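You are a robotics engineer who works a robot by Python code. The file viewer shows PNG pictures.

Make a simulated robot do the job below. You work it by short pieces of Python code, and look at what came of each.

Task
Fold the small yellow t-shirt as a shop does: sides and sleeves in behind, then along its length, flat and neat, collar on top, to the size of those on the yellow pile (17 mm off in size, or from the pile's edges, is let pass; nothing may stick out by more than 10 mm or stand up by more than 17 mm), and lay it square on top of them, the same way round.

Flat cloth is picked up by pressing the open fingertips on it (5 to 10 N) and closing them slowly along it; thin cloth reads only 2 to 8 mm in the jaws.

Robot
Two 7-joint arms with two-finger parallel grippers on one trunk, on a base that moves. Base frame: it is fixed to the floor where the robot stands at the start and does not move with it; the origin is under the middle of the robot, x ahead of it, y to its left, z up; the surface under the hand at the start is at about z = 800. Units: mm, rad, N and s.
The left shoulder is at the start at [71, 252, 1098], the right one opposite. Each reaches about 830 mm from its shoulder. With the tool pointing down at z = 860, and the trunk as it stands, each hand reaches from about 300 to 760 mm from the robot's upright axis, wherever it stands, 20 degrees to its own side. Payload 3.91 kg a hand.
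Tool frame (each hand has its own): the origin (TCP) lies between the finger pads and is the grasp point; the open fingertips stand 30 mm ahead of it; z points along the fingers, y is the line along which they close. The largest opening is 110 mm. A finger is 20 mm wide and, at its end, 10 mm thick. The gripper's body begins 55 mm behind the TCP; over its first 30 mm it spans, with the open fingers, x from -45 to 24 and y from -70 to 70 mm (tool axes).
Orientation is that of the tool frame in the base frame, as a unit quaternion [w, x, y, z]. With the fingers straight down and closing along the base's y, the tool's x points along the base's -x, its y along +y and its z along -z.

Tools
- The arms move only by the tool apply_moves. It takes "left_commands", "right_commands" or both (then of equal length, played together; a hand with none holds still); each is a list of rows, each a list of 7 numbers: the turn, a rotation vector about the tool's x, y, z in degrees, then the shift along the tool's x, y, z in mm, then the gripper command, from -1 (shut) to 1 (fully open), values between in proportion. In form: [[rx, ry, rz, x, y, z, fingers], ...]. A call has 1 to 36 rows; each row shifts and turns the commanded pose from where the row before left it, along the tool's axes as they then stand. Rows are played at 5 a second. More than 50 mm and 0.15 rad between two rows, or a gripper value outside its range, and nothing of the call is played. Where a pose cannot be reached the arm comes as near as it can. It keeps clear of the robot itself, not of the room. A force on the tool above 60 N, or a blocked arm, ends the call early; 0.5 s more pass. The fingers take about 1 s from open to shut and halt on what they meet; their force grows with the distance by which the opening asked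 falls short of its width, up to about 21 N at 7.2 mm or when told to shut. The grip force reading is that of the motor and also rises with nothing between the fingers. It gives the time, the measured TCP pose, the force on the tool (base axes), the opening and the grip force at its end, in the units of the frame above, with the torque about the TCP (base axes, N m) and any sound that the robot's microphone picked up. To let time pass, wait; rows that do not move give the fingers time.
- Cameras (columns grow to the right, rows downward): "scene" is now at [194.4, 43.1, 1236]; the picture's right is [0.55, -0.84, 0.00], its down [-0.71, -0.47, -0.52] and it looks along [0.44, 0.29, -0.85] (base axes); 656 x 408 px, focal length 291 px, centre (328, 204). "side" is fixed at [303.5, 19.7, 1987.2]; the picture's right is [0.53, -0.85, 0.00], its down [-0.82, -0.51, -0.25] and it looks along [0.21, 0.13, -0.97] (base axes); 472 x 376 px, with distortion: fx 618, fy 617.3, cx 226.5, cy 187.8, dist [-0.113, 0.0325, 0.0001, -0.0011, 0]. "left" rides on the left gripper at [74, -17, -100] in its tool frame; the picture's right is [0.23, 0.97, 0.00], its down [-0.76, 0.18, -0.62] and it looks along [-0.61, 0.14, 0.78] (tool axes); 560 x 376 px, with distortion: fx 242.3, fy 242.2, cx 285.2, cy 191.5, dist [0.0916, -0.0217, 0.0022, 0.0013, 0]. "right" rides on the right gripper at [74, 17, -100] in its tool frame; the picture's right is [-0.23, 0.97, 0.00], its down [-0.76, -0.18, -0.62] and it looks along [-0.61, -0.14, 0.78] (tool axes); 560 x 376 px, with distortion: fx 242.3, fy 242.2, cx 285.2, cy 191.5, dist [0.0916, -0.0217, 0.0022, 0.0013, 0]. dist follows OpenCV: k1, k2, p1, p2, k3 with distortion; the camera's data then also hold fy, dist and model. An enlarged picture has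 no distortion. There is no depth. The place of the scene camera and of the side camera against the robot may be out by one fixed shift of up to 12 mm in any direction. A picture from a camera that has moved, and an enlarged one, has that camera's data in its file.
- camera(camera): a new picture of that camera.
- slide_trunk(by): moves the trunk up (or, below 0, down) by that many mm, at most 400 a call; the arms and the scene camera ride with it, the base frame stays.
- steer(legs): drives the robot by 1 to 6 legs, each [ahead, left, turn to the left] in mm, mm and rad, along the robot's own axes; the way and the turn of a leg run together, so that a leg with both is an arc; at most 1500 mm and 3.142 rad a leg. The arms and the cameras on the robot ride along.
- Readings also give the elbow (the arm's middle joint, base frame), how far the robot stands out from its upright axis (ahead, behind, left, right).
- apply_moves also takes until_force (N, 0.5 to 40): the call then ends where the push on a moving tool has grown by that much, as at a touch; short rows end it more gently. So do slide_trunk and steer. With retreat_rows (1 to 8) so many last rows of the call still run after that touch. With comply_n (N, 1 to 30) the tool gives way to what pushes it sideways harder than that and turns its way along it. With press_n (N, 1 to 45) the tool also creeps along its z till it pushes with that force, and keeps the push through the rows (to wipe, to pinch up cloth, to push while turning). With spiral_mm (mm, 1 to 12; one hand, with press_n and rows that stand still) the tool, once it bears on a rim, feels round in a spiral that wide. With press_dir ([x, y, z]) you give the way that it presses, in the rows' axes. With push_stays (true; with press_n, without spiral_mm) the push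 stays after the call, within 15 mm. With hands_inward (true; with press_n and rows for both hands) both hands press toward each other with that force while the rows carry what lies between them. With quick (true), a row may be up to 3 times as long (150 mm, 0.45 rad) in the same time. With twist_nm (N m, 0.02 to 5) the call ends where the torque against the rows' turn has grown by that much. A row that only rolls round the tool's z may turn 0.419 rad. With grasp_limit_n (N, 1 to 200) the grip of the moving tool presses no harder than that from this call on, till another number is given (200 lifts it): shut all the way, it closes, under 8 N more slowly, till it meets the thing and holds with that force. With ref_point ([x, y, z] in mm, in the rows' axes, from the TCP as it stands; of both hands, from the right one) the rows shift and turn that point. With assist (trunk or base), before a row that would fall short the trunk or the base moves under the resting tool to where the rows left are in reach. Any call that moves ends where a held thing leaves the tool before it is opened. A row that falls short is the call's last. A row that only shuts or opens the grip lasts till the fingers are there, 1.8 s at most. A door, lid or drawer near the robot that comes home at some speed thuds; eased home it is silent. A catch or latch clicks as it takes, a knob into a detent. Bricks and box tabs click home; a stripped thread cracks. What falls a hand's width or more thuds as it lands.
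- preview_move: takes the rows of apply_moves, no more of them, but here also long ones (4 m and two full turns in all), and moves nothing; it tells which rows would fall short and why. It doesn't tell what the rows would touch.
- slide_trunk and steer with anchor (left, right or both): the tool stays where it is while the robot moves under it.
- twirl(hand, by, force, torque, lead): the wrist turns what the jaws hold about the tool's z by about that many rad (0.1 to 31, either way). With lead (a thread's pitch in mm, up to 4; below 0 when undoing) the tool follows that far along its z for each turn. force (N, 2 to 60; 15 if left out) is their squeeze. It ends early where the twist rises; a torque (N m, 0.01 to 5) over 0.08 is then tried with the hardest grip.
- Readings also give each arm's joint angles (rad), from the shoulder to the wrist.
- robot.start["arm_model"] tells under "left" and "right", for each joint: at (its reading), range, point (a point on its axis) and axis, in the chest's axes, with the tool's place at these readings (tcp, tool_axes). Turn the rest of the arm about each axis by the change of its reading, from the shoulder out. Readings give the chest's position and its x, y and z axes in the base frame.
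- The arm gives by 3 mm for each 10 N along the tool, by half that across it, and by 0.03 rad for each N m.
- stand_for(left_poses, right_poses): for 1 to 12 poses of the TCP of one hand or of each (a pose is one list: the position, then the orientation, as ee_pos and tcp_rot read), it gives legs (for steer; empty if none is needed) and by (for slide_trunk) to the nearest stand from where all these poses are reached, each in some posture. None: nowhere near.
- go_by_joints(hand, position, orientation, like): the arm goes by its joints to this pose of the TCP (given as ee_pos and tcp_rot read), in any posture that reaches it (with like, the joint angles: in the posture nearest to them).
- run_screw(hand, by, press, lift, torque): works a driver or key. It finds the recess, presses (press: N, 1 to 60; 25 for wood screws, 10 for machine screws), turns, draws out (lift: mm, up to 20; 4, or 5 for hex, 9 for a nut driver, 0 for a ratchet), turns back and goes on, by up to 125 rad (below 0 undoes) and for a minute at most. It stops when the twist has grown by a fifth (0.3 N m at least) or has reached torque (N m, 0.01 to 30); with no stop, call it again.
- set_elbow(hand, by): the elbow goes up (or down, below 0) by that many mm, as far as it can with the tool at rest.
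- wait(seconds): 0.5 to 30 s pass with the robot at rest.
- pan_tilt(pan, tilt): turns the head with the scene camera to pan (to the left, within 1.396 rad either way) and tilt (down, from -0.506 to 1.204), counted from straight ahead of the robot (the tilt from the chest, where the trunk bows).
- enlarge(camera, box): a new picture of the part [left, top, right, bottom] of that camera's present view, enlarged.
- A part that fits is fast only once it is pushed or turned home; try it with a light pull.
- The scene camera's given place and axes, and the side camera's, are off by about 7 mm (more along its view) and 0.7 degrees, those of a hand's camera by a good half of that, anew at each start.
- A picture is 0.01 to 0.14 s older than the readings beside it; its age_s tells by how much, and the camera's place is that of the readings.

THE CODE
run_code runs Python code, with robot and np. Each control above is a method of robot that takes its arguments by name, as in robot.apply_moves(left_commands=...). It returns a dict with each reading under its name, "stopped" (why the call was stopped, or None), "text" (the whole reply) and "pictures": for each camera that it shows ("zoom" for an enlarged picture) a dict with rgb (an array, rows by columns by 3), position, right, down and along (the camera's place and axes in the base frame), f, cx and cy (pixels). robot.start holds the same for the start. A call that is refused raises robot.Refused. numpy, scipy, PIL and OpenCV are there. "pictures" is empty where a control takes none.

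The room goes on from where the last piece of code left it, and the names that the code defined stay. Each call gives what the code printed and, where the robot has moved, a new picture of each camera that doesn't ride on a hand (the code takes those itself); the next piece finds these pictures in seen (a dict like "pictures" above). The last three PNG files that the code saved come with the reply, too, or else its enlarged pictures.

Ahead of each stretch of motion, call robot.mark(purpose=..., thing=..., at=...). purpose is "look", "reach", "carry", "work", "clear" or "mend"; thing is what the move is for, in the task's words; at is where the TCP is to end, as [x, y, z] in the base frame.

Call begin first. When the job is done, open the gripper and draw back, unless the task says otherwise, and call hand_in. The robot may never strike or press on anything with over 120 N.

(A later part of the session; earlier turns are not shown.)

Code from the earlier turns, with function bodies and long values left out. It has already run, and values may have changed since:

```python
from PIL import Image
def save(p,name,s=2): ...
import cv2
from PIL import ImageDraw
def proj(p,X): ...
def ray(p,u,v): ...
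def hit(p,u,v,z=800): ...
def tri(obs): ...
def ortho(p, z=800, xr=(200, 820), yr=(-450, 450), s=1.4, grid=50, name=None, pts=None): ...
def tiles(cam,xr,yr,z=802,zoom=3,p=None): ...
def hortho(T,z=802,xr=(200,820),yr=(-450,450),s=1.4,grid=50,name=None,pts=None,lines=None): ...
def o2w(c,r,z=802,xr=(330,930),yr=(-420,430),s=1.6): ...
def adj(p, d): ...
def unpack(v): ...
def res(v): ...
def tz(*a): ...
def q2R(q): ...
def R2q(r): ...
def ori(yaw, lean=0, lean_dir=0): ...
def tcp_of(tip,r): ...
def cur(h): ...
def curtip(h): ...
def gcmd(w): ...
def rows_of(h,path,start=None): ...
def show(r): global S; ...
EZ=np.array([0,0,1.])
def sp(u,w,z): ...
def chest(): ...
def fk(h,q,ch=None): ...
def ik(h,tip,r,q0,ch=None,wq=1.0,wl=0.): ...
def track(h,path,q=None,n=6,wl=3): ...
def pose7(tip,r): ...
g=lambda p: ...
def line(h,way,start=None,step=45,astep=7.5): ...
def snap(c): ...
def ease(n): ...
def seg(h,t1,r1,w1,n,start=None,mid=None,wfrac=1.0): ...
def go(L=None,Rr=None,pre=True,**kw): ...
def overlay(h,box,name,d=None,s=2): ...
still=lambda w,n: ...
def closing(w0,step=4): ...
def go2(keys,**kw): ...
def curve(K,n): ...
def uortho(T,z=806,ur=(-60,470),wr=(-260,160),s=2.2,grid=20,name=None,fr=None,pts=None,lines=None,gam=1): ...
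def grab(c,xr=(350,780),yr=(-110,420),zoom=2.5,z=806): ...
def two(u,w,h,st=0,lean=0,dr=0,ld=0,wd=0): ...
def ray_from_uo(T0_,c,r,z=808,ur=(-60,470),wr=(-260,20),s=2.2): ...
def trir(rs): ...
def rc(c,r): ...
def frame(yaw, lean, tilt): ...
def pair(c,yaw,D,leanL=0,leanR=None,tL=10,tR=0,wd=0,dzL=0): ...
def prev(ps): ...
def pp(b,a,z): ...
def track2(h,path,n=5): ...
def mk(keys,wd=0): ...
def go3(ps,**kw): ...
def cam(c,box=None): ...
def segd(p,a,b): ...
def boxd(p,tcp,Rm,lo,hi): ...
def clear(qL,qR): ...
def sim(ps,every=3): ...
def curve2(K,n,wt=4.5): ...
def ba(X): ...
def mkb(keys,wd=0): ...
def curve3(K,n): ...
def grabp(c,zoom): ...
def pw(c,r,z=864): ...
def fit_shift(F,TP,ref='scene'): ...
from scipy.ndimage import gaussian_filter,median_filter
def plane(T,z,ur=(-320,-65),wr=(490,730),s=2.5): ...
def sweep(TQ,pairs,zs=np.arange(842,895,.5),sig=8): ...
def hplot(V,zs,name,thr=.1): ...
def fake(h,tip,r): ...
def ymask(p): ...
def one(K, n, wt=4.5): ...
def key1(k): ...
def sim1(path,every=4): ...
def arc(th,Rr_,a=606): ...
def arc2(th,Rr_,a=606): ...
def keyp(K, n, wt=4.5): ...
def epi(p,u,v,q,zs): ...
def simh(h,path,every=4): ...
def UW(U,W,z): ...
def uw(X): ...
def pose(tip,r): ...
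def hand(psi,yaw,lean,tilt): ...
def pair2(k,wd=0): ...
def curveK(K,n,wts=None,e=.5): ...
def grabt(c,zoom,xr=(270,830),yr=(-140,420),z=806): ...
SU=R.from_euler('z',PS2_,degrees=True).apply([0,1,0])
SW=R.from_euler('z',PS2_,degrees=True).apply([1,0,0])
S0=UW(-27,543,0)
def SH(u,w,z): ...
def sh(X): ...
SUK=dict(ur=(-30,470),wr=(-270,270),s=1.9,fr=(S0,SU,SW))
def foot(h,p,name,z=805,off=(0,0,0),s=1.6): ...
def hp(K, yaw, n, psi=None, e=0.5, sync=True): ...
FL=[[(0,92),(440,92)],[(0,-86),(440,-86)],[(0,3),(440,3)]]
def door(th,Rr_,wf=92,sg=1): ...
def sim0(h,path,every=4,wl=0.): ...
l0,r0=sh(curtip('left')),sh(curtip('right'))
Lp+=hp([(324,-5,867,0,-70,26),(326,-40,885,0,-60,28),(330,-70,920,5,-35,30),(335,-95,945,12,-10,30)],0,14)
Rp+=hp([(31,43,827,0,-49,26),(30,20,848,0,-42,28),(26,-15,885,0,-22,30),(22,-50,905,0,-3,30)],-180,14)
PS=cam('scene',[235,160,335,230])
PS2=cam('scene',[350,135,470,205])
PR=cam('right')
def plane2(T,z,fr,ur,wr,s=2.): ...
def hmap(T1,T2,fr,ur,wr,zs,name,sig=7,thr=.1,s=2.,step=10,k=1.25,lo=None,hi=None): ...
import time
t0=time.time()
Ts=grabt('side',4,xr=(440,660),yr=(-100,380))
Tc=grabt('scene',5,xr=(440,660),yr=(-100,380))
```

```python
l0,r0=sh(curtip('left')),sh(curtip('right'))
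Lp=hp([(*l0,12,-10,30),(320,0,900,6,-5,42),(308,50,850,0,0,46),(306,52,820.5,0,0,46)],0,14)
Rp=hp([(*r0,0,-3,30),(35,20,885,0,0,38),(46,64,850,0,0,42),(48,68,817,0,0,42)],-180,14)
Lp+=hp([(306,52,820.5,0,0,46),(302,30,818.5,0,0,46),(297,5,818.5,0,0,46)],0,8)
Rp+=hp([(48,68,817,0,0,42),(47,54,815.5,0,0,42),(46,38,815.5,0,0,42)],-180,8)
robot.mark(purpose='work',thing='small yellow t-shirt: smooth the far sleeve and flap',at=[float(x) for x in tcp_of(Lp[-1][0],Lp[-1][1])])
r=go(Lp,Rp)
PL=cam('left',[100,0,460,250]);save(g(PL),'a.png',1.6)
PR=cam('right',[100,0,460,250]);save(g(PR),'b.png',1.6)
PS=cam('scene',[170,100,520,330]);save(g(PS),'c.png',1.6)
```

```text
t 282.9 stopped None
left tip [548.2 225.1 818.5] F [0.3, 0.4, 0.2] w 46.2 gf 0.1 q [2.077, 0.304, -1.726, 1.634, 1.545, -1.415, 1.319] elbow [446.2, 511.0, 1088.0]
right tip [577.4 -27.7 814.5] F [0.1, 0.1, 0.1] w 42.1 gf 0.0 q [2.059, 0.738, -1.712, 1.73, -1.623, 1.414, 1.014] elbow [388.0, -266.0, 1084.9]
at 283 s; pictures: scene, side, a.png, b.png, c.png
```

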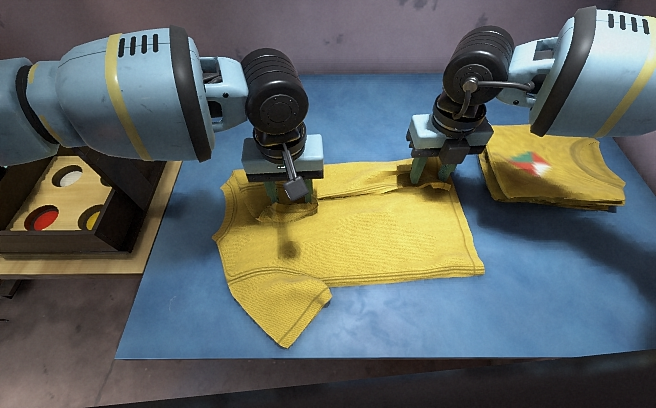

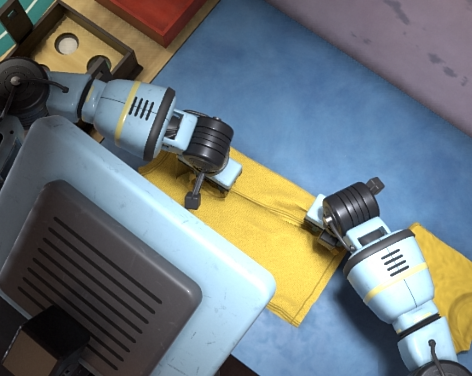

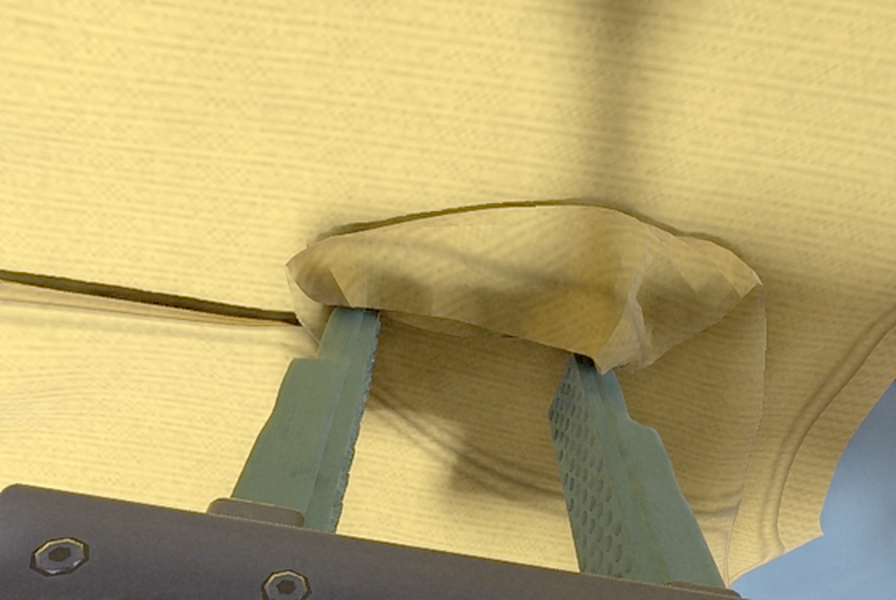

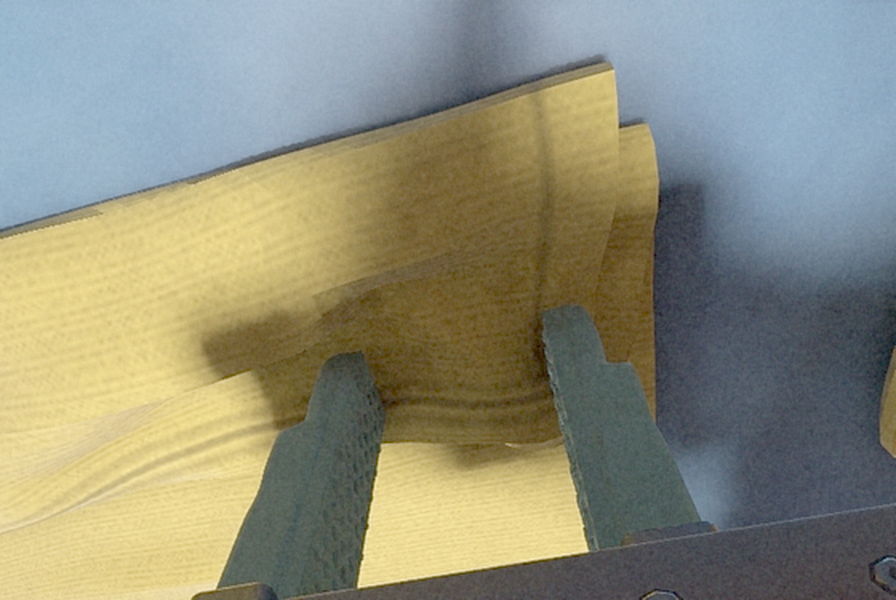

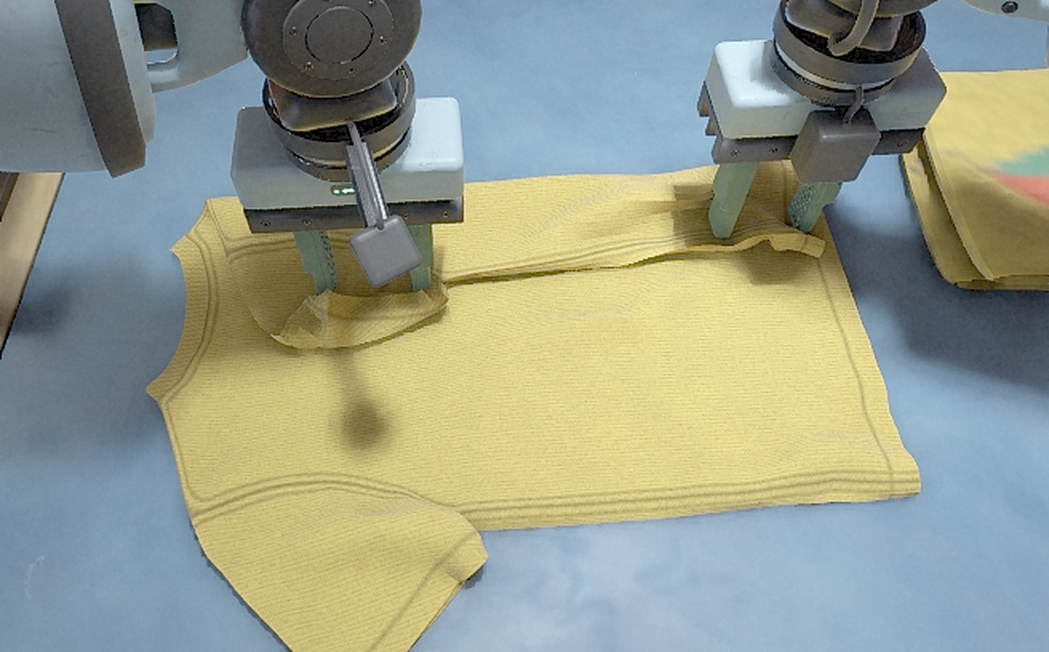

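```python
l0,r0=sh(curtip('left')),sh(curtip('right'))
Lp=hp([(*l0,0,0,46),(296,-22,818.5,0,0,46),(297,-50,818,0,0,46),(298,-76,818,0,0,46)],0,14,e=.3)
Rp=hp([(*r0,0,0,42),(46,31,815.5,0,0,42),(44,22,835,0,0,40),(36,-10,880,0,0,34)],-180,14,e=.3)
r=go(Lp,Rp)
PL=cam('left',[100,0,460,250]);save(g(PL),'a.png',1.6)
PS=cam('scene',[170,100,520,330]);save(g(PS),'c.png',1.6)
```

```text
t 286.5 stopped None
left tip [467.4 226.6 818. ] F [0.2, 0.3, 0.2] w 46.2 gf 0.2 q [2.086, 0.365, -1.742, 1.946, 1.499, -1.408, 1.573] elbow [442.1, 531.0, 1089.0]
right tip [529.4 -35.8 880.7] F [-0.1, 0.4, 0.1] w 33.2 gf 0.0 q [2.162, 0.85, -1.644, 1.95, -1.536, 1.541, 1.114] elbow [364.0, -294.9, 1110.9]
at 287 s; pictures: scene, side, a.png, c.png
```

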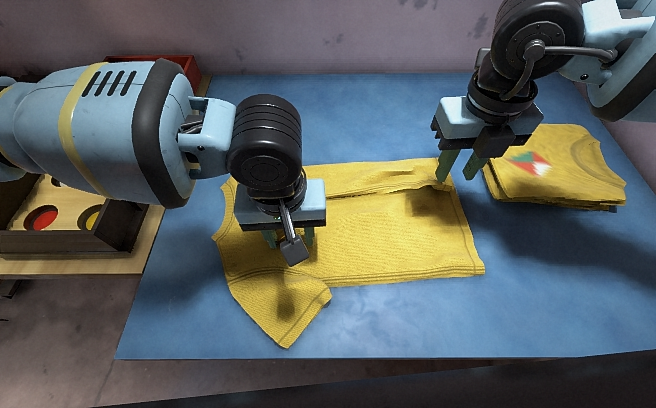

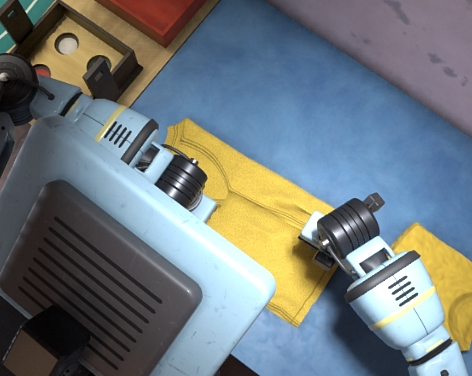

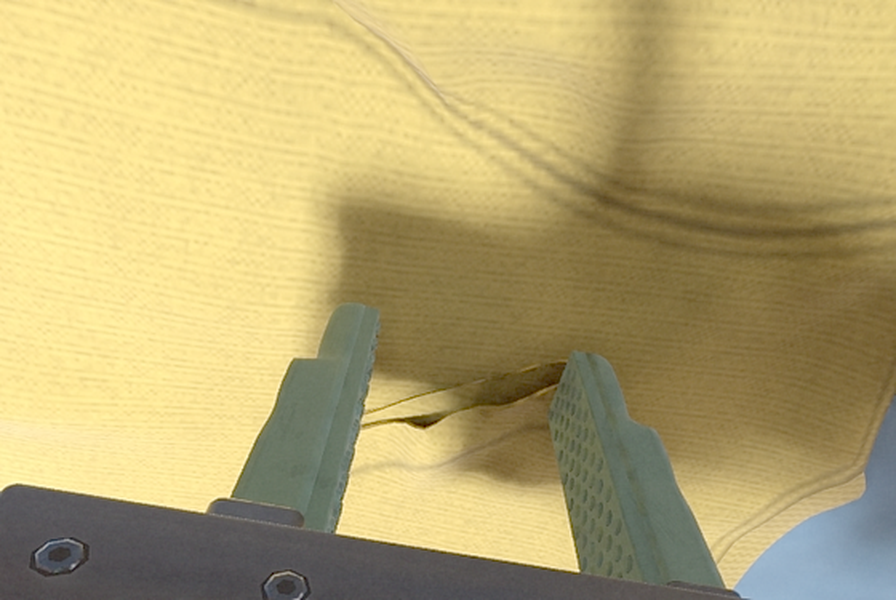

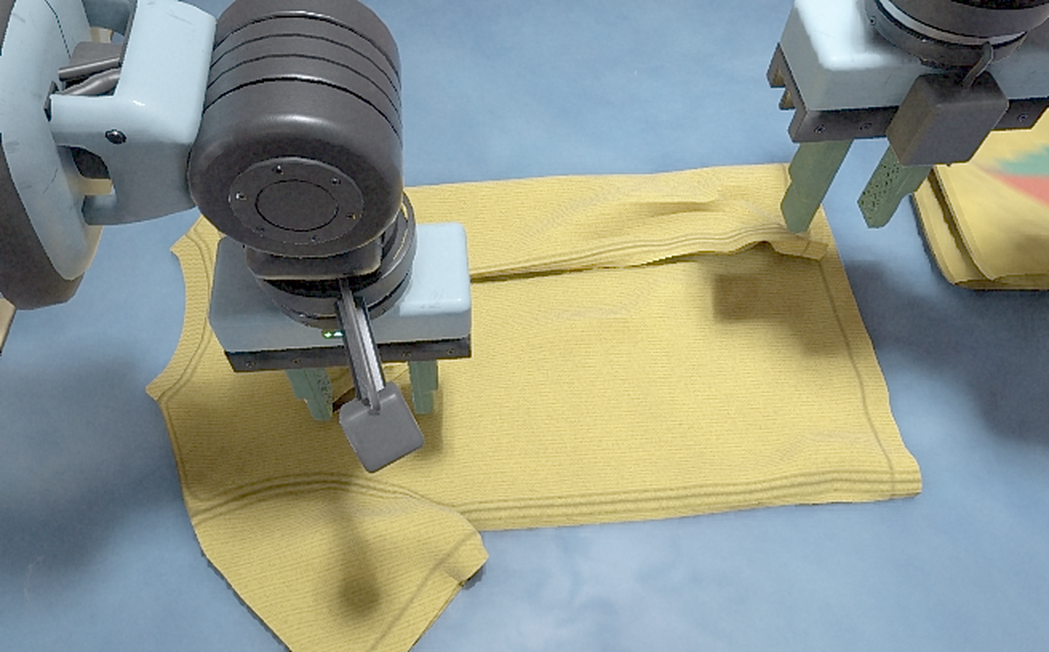

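```python
l0,r0=sh(curtip('left')),sh(curtip('right'))
Lp=hp([(*l0,0,0,46),(301,-100,845,2,2,42),(306,-160,860,2,5,36),(309,-200,838,0,7,32),(309,-201,817,0,7,32)],0,16)
Rp=hp([(*r0,0,0,34),(32,-60,878,0,3,34),(29,-110,862,0,6,34),(28,-133,835,0,8,34),(28,-134,816,0,8,34)],-180,16)
print(prev(list(zip(Lp,Rp))));sim0('left',Lp,8);sim0('right',Rp,8)
```

```text
every row is in reach
7 [383. 236. 860.] el [ 436.  549. 1106.] wr [ 402.  243. 1079.] camz 1007 err 0.0 [ 2.13  0.42 -1.67  2.2   1.63 -1.43  1.75]
15 [342. 239. 817.] el [ 440.  536. 1080.] wr [ 369.  239. 1035.] camz 965 err 0.0 [ 2.06  0.38 -1.76  2.27  1.53 -1.4   1.87]
7 [429. -42. 862.] el [ 331. -325. 1101.] wr [ 452.  -42. 1081.] camz 993 err 0.0 [ 2.13  0.99 -1.67  2.25 -1.5   1.54  1.27]
15 [405. -42. 816.] el [ 328. -328. 1081.] wr [ 436.  -43. 1034.] camz 944 err 0.0 [ 2.04  1.   -1.73  2.29 -1.6   1.47  1.3 ]
at 287 s; pictures: scene, side
```

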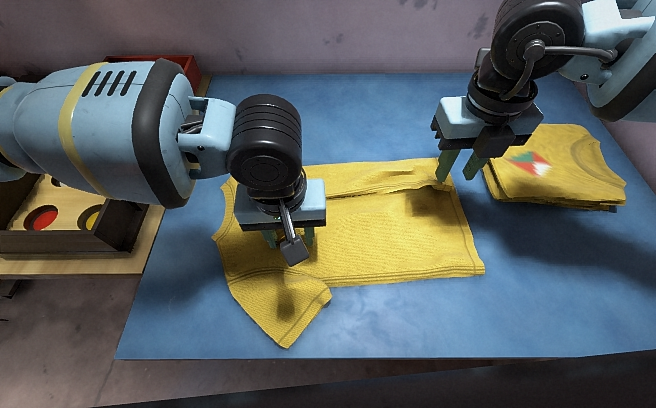

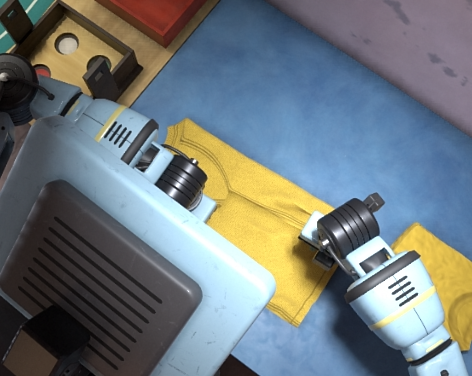

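```python
Lp=hp([(*l0,0,0,46),(301,-100,845,2,1,42),(306,-160,860,2,2,36),(309,-200,838,0,2,32),(309,-201,816,0,2,32)],0,16)
Rp=hp([(*r0,0,0,34),(32,-60,878,0,1,34),(29,-110,862,0,2,34),(28,-133,835,0,3,34),(28,-134,815,0,3,34)],-180,16)
robot.mark(purpose='reach',thing='small yellow t-shirt: near sleeve and near hem corner',at=[float(x) for x in tcp_of(Lp[-1][0],Lp[-1][1])])
r=go(Lp,Rp)
PL=cam('left',[150,50,420,230]);foot('left',PL,'a.png')
PR=cam('right',[150,60,420,240]);foot('right',PR,'b.png')
Ts=grabt('side',2.5)
uortho(Ts,z=810,name='c.png',lines=FL,**SUK);
```

```text
t 290.0 stopped None
left tip [341.9 239.8 816. ] F [0.3, 0.3, 0.1] w 33.2 gf 0.1 q [2.061, 0.365, -1.773, 2.325, 1.435, -1.422, 1.95] elbow [441.0, 530.9, 1082.1]
right tip [406.1 -42.5 814.4] F [-0.5, 0.2, 0.1] w 33.2 gf 0.1 q [2.032, 1.026, -1.745, 2.353, -1.707, 1.436, 1.353] elbow [320.1, -334.0, 1081.9]
at 290 s; pictures: scene, side, a.png, b.png, c.png
```

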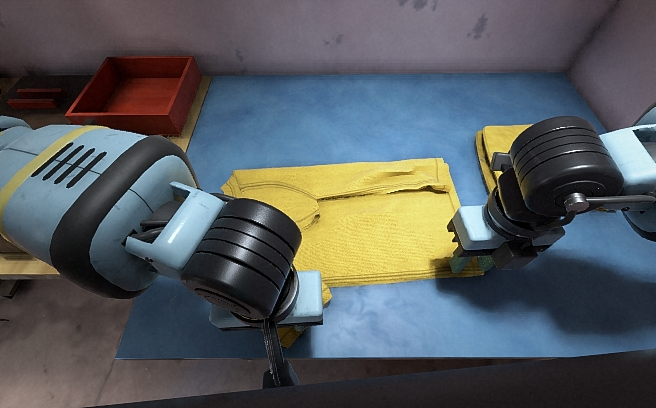

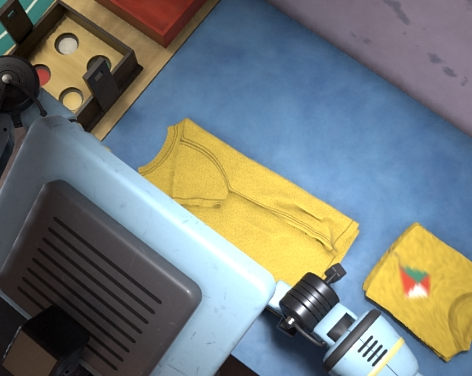

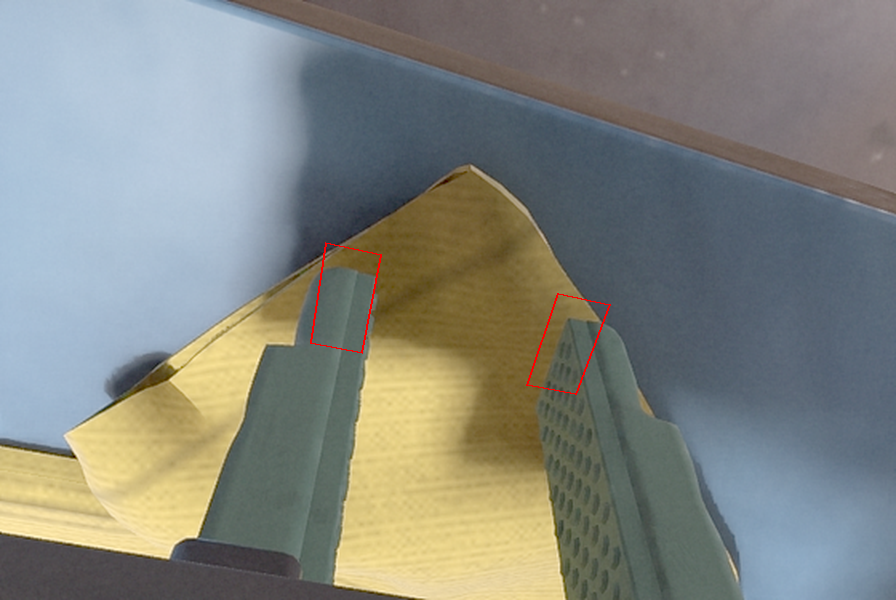

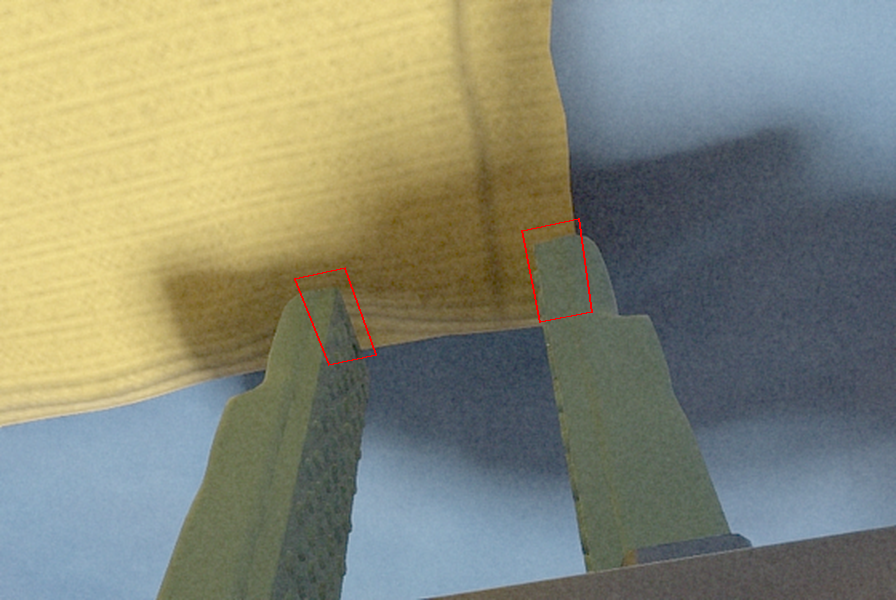

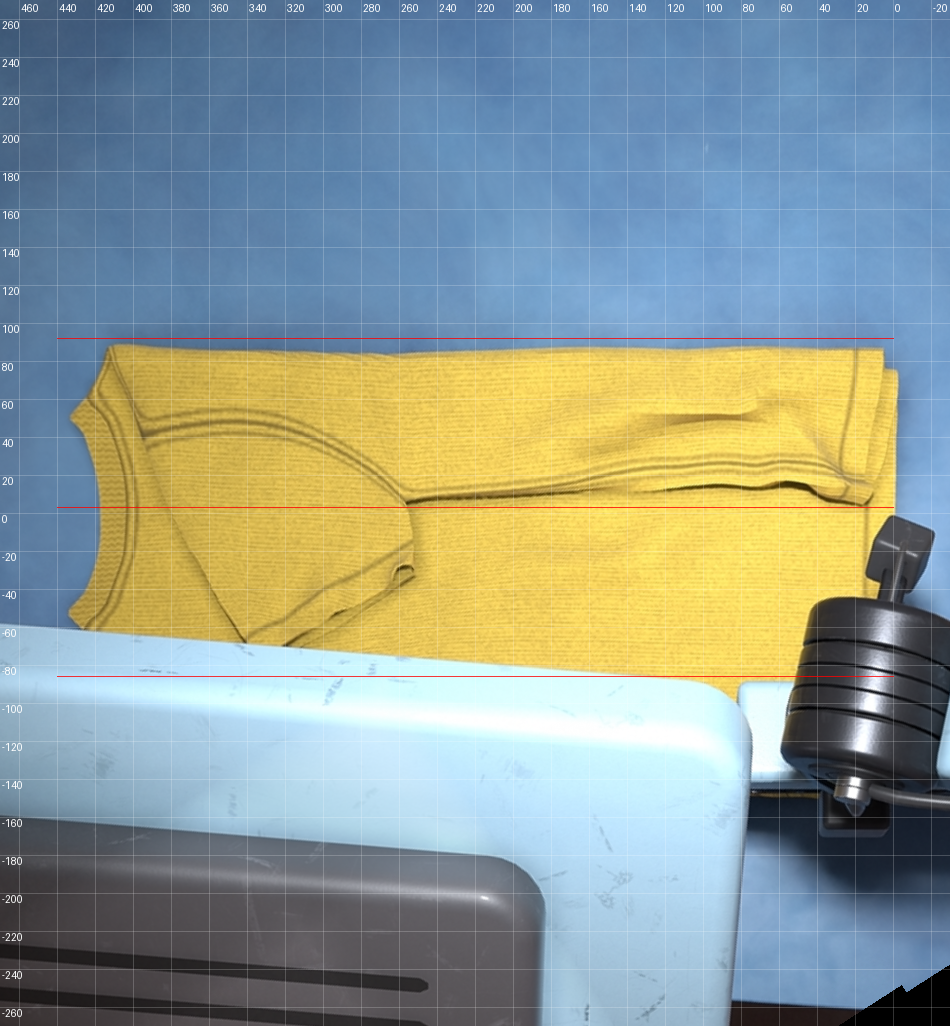

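```python
r=show(robot.apply_moves(left_commands=still(33,8),right_commands=still(33,8),press_n=7))
r=show(robot.apply_moves(left_commands=closing(33,5),right_commands=closing(33,5),press_n=7))
print(sh(curtip('left')),sh(curtip('right')))
PL=cam('left',[150,30,420,230]);save(g(PL),'a.png',1.4)
PR=cam('right',[150,30,420,230]);save(g(PR),'b.png',1.4)
Ts=grabt('side',2.5)
uortho(Ts,z=810,name='c.png',lines=FL,**SUK);
```

```text
t 291.9 stopped None
left tip [341.1 239.6 804.3] F [0.6, 1.0, 8.0] w 33.2 gf 0.0 q [2.037, 0.361, -1.796, 2.318, 1.393, -1.414, 1.953] elbow [441.0, 530.0, 1074.0]
right tip [405.6 -42.8 803.1] F [-0.3, -0.2, 5.6] w 33.2 gf 0.0 q [2.005, 1.018, -1.758, 2.342, -1.738, 1.426, 1.353] elbow [320.9, -331.9, 1076.2]
t 300.0 stopped None
left tip [340.9 239.6 804.4] F [0.1, 1.1, 6.0] w 4.1 gf 5.3 q [2.033, 0.36, -1.792, 2.316, 1.396, -1.419, 1.948] elbow [441.0, 530.1, 1072.9]
right tip [405.4 -41.8 802.9] F [-0.5, -0.5, 5.5] w 4.9 gf 3.2 q [1.998, 1.016, -1.749, 2.342, -1.738, 1.431, 1.351] elbow [322.2, -331.9, 1073.9]
[ 309.1 -202.2  804.4] [  28.6 -133.9  802.9]
at 300 s; pictures: scene, side, a.png, b.png, c.png
```

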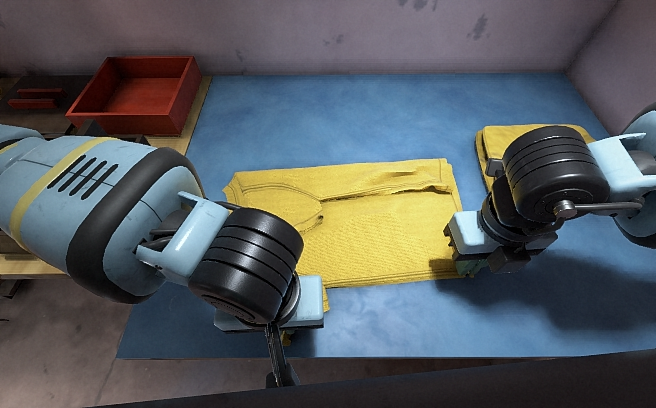

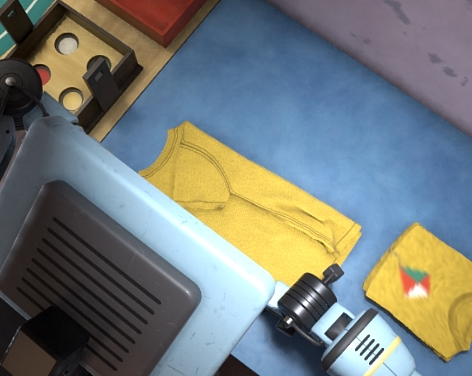

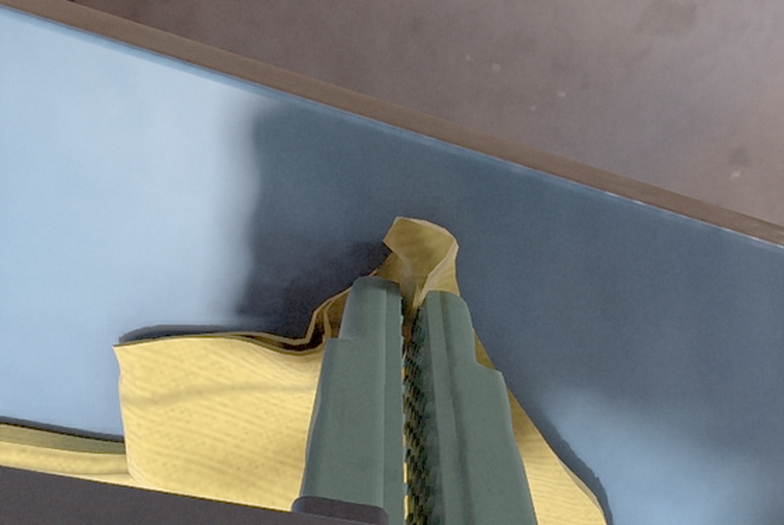

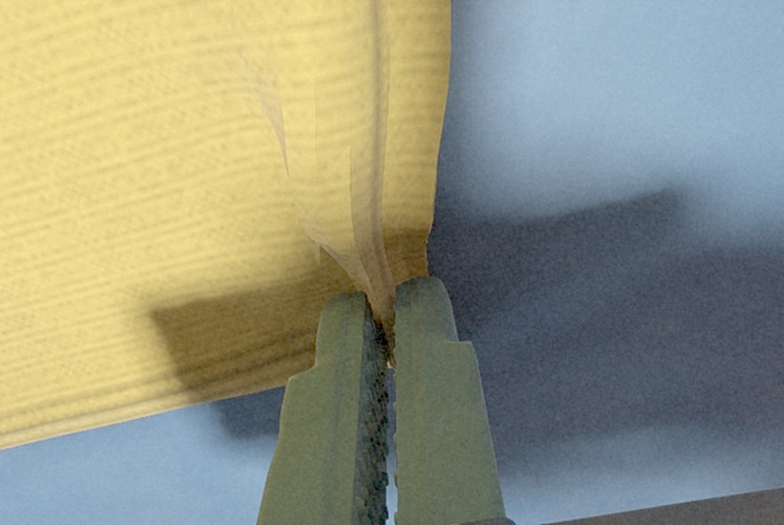

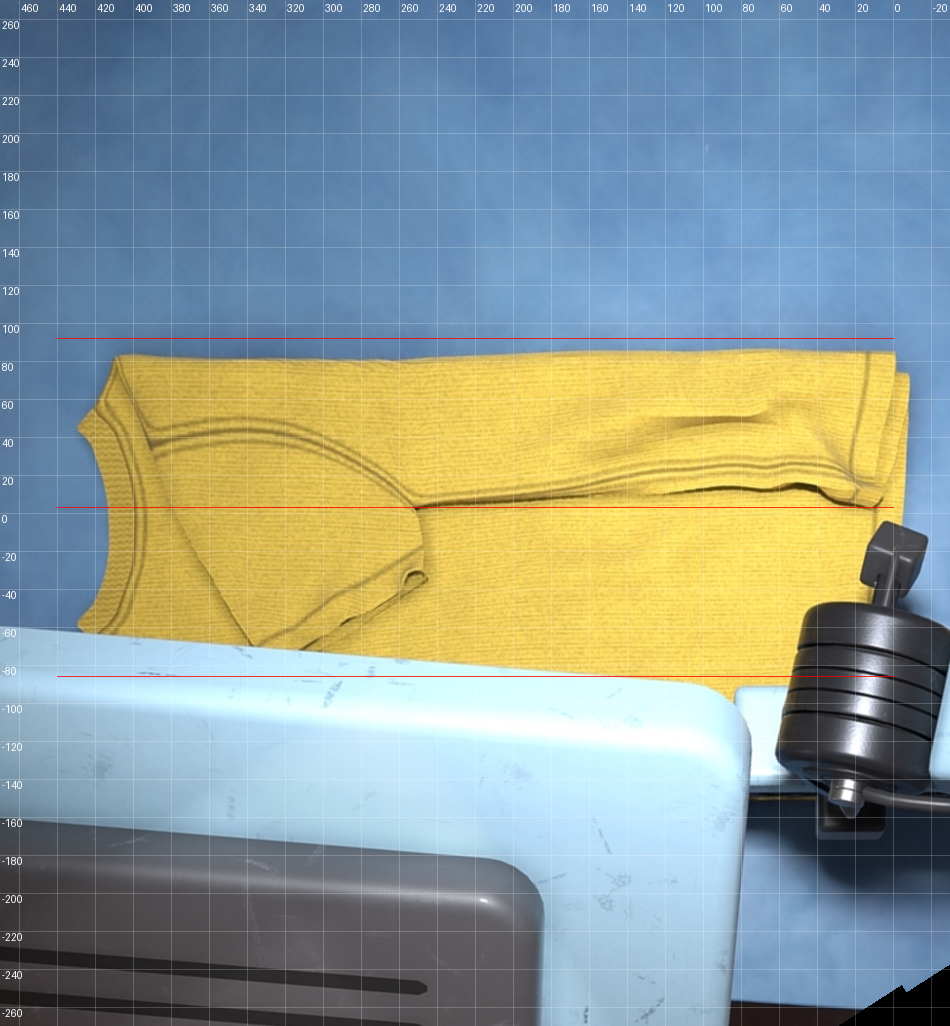

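```python
l0,r0=sh(curtip('left')),sh(curtip('right'))
Lp=hp([(*l0,0,2,0),(318,-212,848,0,16,0),(324,-190,888,0,36,0),(325,-149,919,0,56,0),(326,-103,925,0,68,0),(326,-60,907,0,66,0),(326,-27,880,0,58,0)],0,26)
Rp=hp([(*r0,0,3,0),(33,-134,813,0,10,0),(36,-128,824,0,19,0),(37,-115,835,0,31,0),(37,-100,840,0,42,0),(37,-86,836,0,47,0),(37,-73,829,0,50,0)],-180,26)
print(prev(list(zip(Lp,Rp))));sim0('left',Lp,5);sim0('right',Rp,5)
```

```text
left hand would fall short: row 20 (row 20: joint 5, 6 at its end (1 is at the shoulder); short by 8.0 mm and 0.0 rad; another posture of the arm reaches the last pose; with assist the robot looks for a place from which the rows are in reach)
4 [331. 248. 842.] el [ 434.  550. 1082.] wr [ 384.  247. 1056.] camz 997 err 0.0 [ 2.05  0.43 -1.68  2.25  1.7  -1.44  1.79]
9 [358. 254. 893.] el [ 432.  554. 1069.] wr [ 496.  252. 1064.] camz 1051 err 0.0 [ 2.    0.44 -1.56  1.9   2.15 -1.65  1.47]
14 [421. 255. 924.] el [ 444.  503. 1054.] wr [ 620.  252. 1017.] camz 1054 err 0.0 [ 1.96  0.28 -1.62  1.33  2.5  -1.99  1.22]
19 [480. 255. 909.] el [ 453.  432. 1121.] wr [ 675.  255. 1001.] camz 1038 err 6.8 [ 2.22  0.04 -2.24  0.97  2.84 -1.99  0.74]
24 [513. 254. 884.] el [ 451.  401. 1112.] wr [697. 254. 999.] camz 1023 err 4.9 [ 2.2  -0.05 -2.37  0.78  2.84 -1.99  0.6 ]
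25 [516. 254. 880.] el [ 451.  396. 1110.] wr [700. 253. 998.] camz 1021 err 3.1 [ 2.19 -0.07 -2.39  0.75  2.84 -1.99  0.58]
4 [405. -38. 812.] el [ 332. -323. 1078.] wr [ 440.  -38. 1029.] camz 938 err 0.0 [ 2.01  0.98 -1.73  2.26 -1.6   1.47  1.3 ]
9 [413. -34. 826.] el [ 351. -307. 1079.] wr [ 490.  -35. 1032.] camz 929 err 0.0 [ 2.02  0.9  -1.7   2.08 -1.37  1.56  1.18]
14 [433. -34. 839.] el [ 380. -274. 1069.] wr [ 568.  -36. 1012.] camz 901 err 0.0 [ 1.99  0.77 -1.69  1.75 -1.12  1.75  1.02]
19 [452. -34. 837.] el [ 398. -247. 1058.] wr [612. -36. 988.] camz 876 err 0.0 [ 1.96  0.67 -1.71  1.53 -1.03  1.87  0.92]
24 [465. -34. 830.] el [ 407. -232. 1050.] wr [633. -37. 972.] camz 861 err 0.0 [ 1.94  0.61 -1.71  1.4  -1.02  1.92  0.86]
25 [466. -34. 829.] el [ 408. -230. 1049.] wr [635. -37. 970.] camz 859 err 0.0 [ 1.94  0.61 -1.72  1.39 -1.02  1.92  0.85]
at 300 s; pictures: scene, side
```

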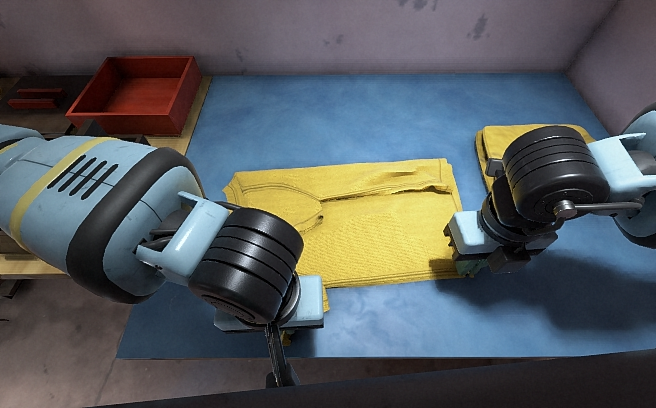

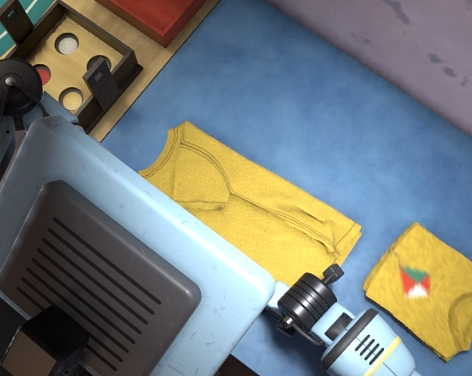

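```python
Lp=hp([(*l0,0,2,0),(318,-212,848,0,16,0),(324,-190,888,0,34,0),(325,-149,919,0,50,0),(326,-103,925,0,57,0),(326,-62,907,0,56,0),(326,-32,880,0,50,0)],0,26)
robot.mark(purpose='work',thing='small yellow t-shirt: fold its near side and sleeve in behind',at=[float(x) for x in tcp_of(Lp[-1][0],Lp[-1][1])])
r=go(Lp,Rp)
FL=[[(-8,85),(430,81)],[(-8,-92),(430,-96)]]
Tc=grabt('scene',3)
uortho(Tc,z=812,name='a.png',lines=FL,**SUK)
PL=cam('left');save(g(PL),'b.png',1.6)
PS=cam('scene',[170,100,520,330]);save(g(PS),'c.png',1.6)
```

```text
t 305.7 stopped None
left tip [511.5 254.6 876.4] F [-0.1, 0.0, 0.0] w 3.8 gf 5.5 q [2.044, 0.129, -1.77, 0.96, 2.3, -1.974, 0.883] elbow [453.0, 454.0, 1075.0]
right tip [466.3 -34.9 826.4] F [-0.3, 1.2, 1.7] w 4.6 gf 2.7 q [2.023, 0.597, -1.861, 1.393, -0.944, 1.852, 0.806] elbow [412.0, -228.0, 1069.1]
at 306 s; pictures: scene, side, a.png, b.png, c.png
```

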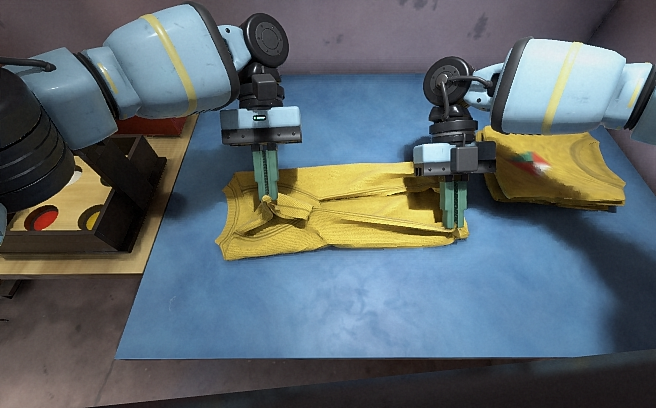

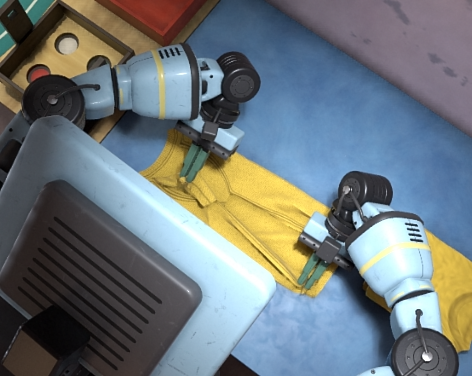

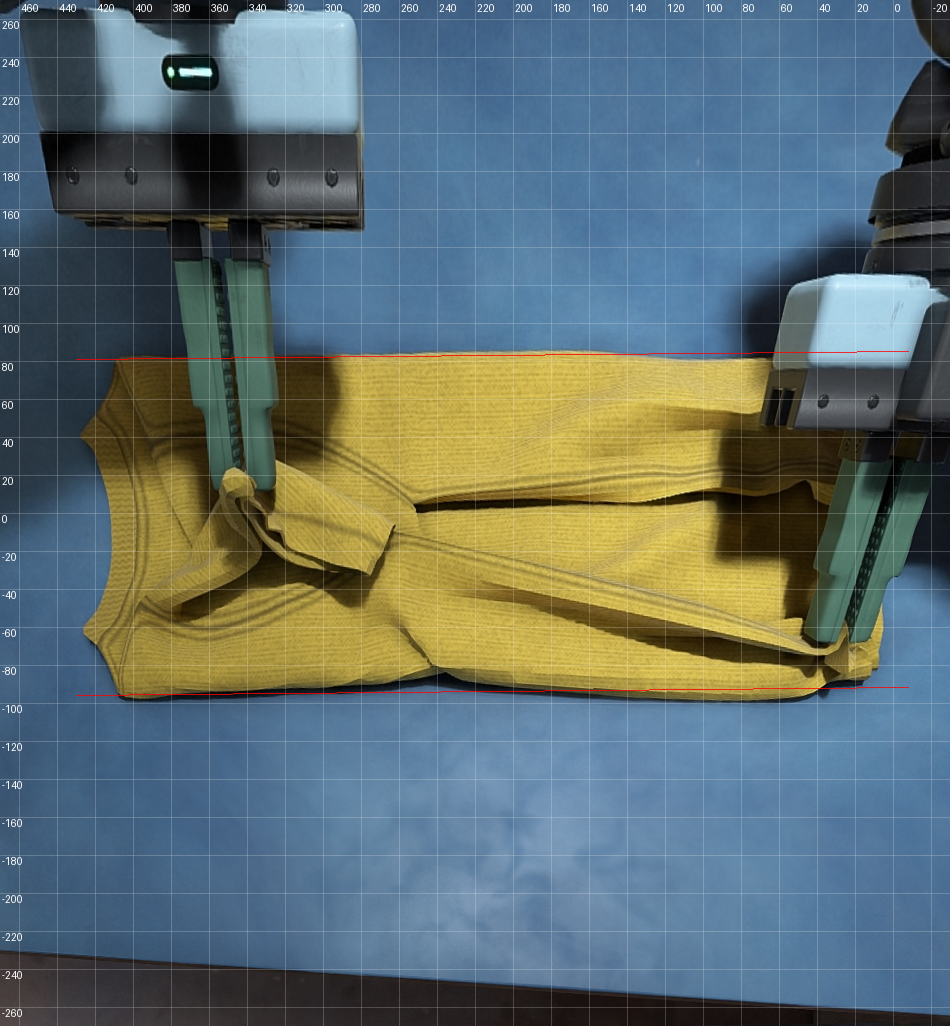

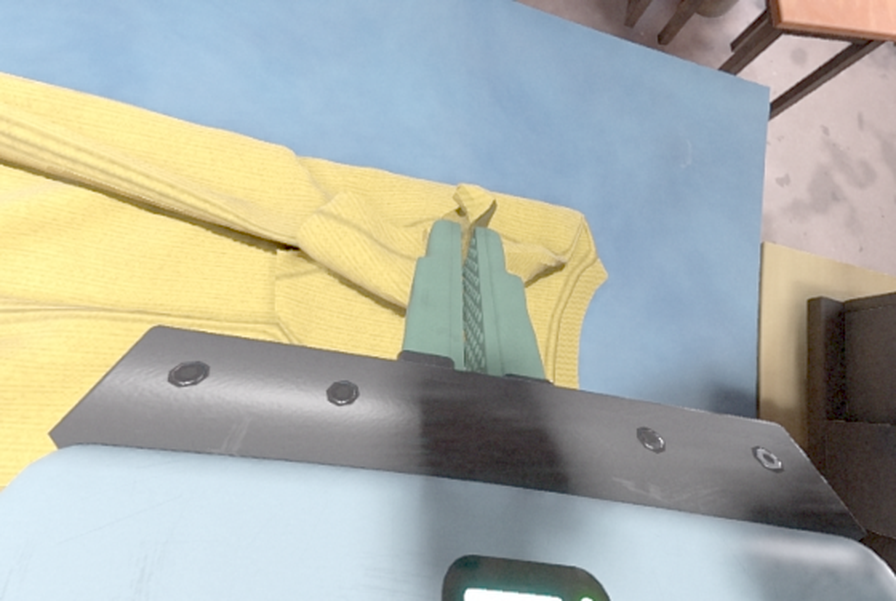

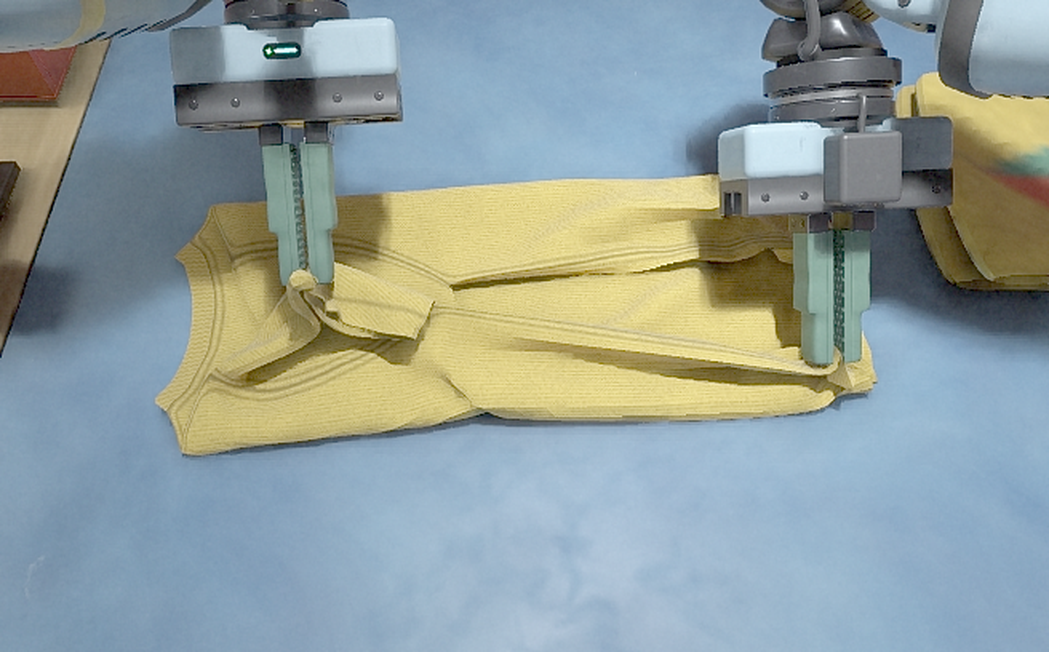

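```python
l0,r0=sh(curtip('left')),sh(curtip('right'))
Lp=hp([(*l0,0,50,0),(320,-26,868,0,50,0)],0,3)
Rp=hp([(*r0,0,50,0),(42,-63,827,0,50,0)],-180,3)
Lp+=[(Lp[-1][0],Lp[-1][1],14),(Lp[-1][0],Lp[-1][1],26)];Rp+=[(Rp[-1][0],Rp[-1][1],14),(Rp[-1][0],Rp[-1][1],26)]
Lp+=hp([(320,-26,868,0,50,26),(318,-8,888,0,42,32),(312,-10,905,4,28,42),(306,-35,905,8,16,46)],0,11)
Rp+=hp([(42,-63,827,0,50,26),(42,-48,846,0,42,32),(44,-50,868,0,28,40),(48,-68,875,0,14,46)],-180,11)
robot.mark(purpose='clear',thing='small yellow t-shirt: near flap',at=[float(x) for x in tcp_of(Lp[-1][0],Lp[-1][1])])
r=go(Lp,Rp)
Tc=grabt('scene',3)
uortho(Tc,z=815,name='a.png',lines=FL,**SUK)
PL=cam('left',[100,0,460,250]);save(g(PL),'b.png',1.6)
PR=cam('right',[100,0,460,250]);save(g(PR),'c.png',1.6)
```

```text
t 309.6 stopped None
left tip [508.5 234.5 905.3] F [0.3, 0.2, 0.5] w 44.8 gf 0.0 q [2.258, 0.389, -1.737, 1.628, 2.035, -1.445, 1.145] elbow [436.1, 538.8, 1144.1]
right tip [471.7 -23.1 874.8] F [0.0, 0.2, 0.6] w 44.8 gf 0.0 q [2.269, 0.815, -1.813, 1.965, -1.278, 1.525, 1.122] elbow [370.1, -287.1, 1133.0]
at 310 s; pictures: scene, side, a.png, b.png, c.png
```

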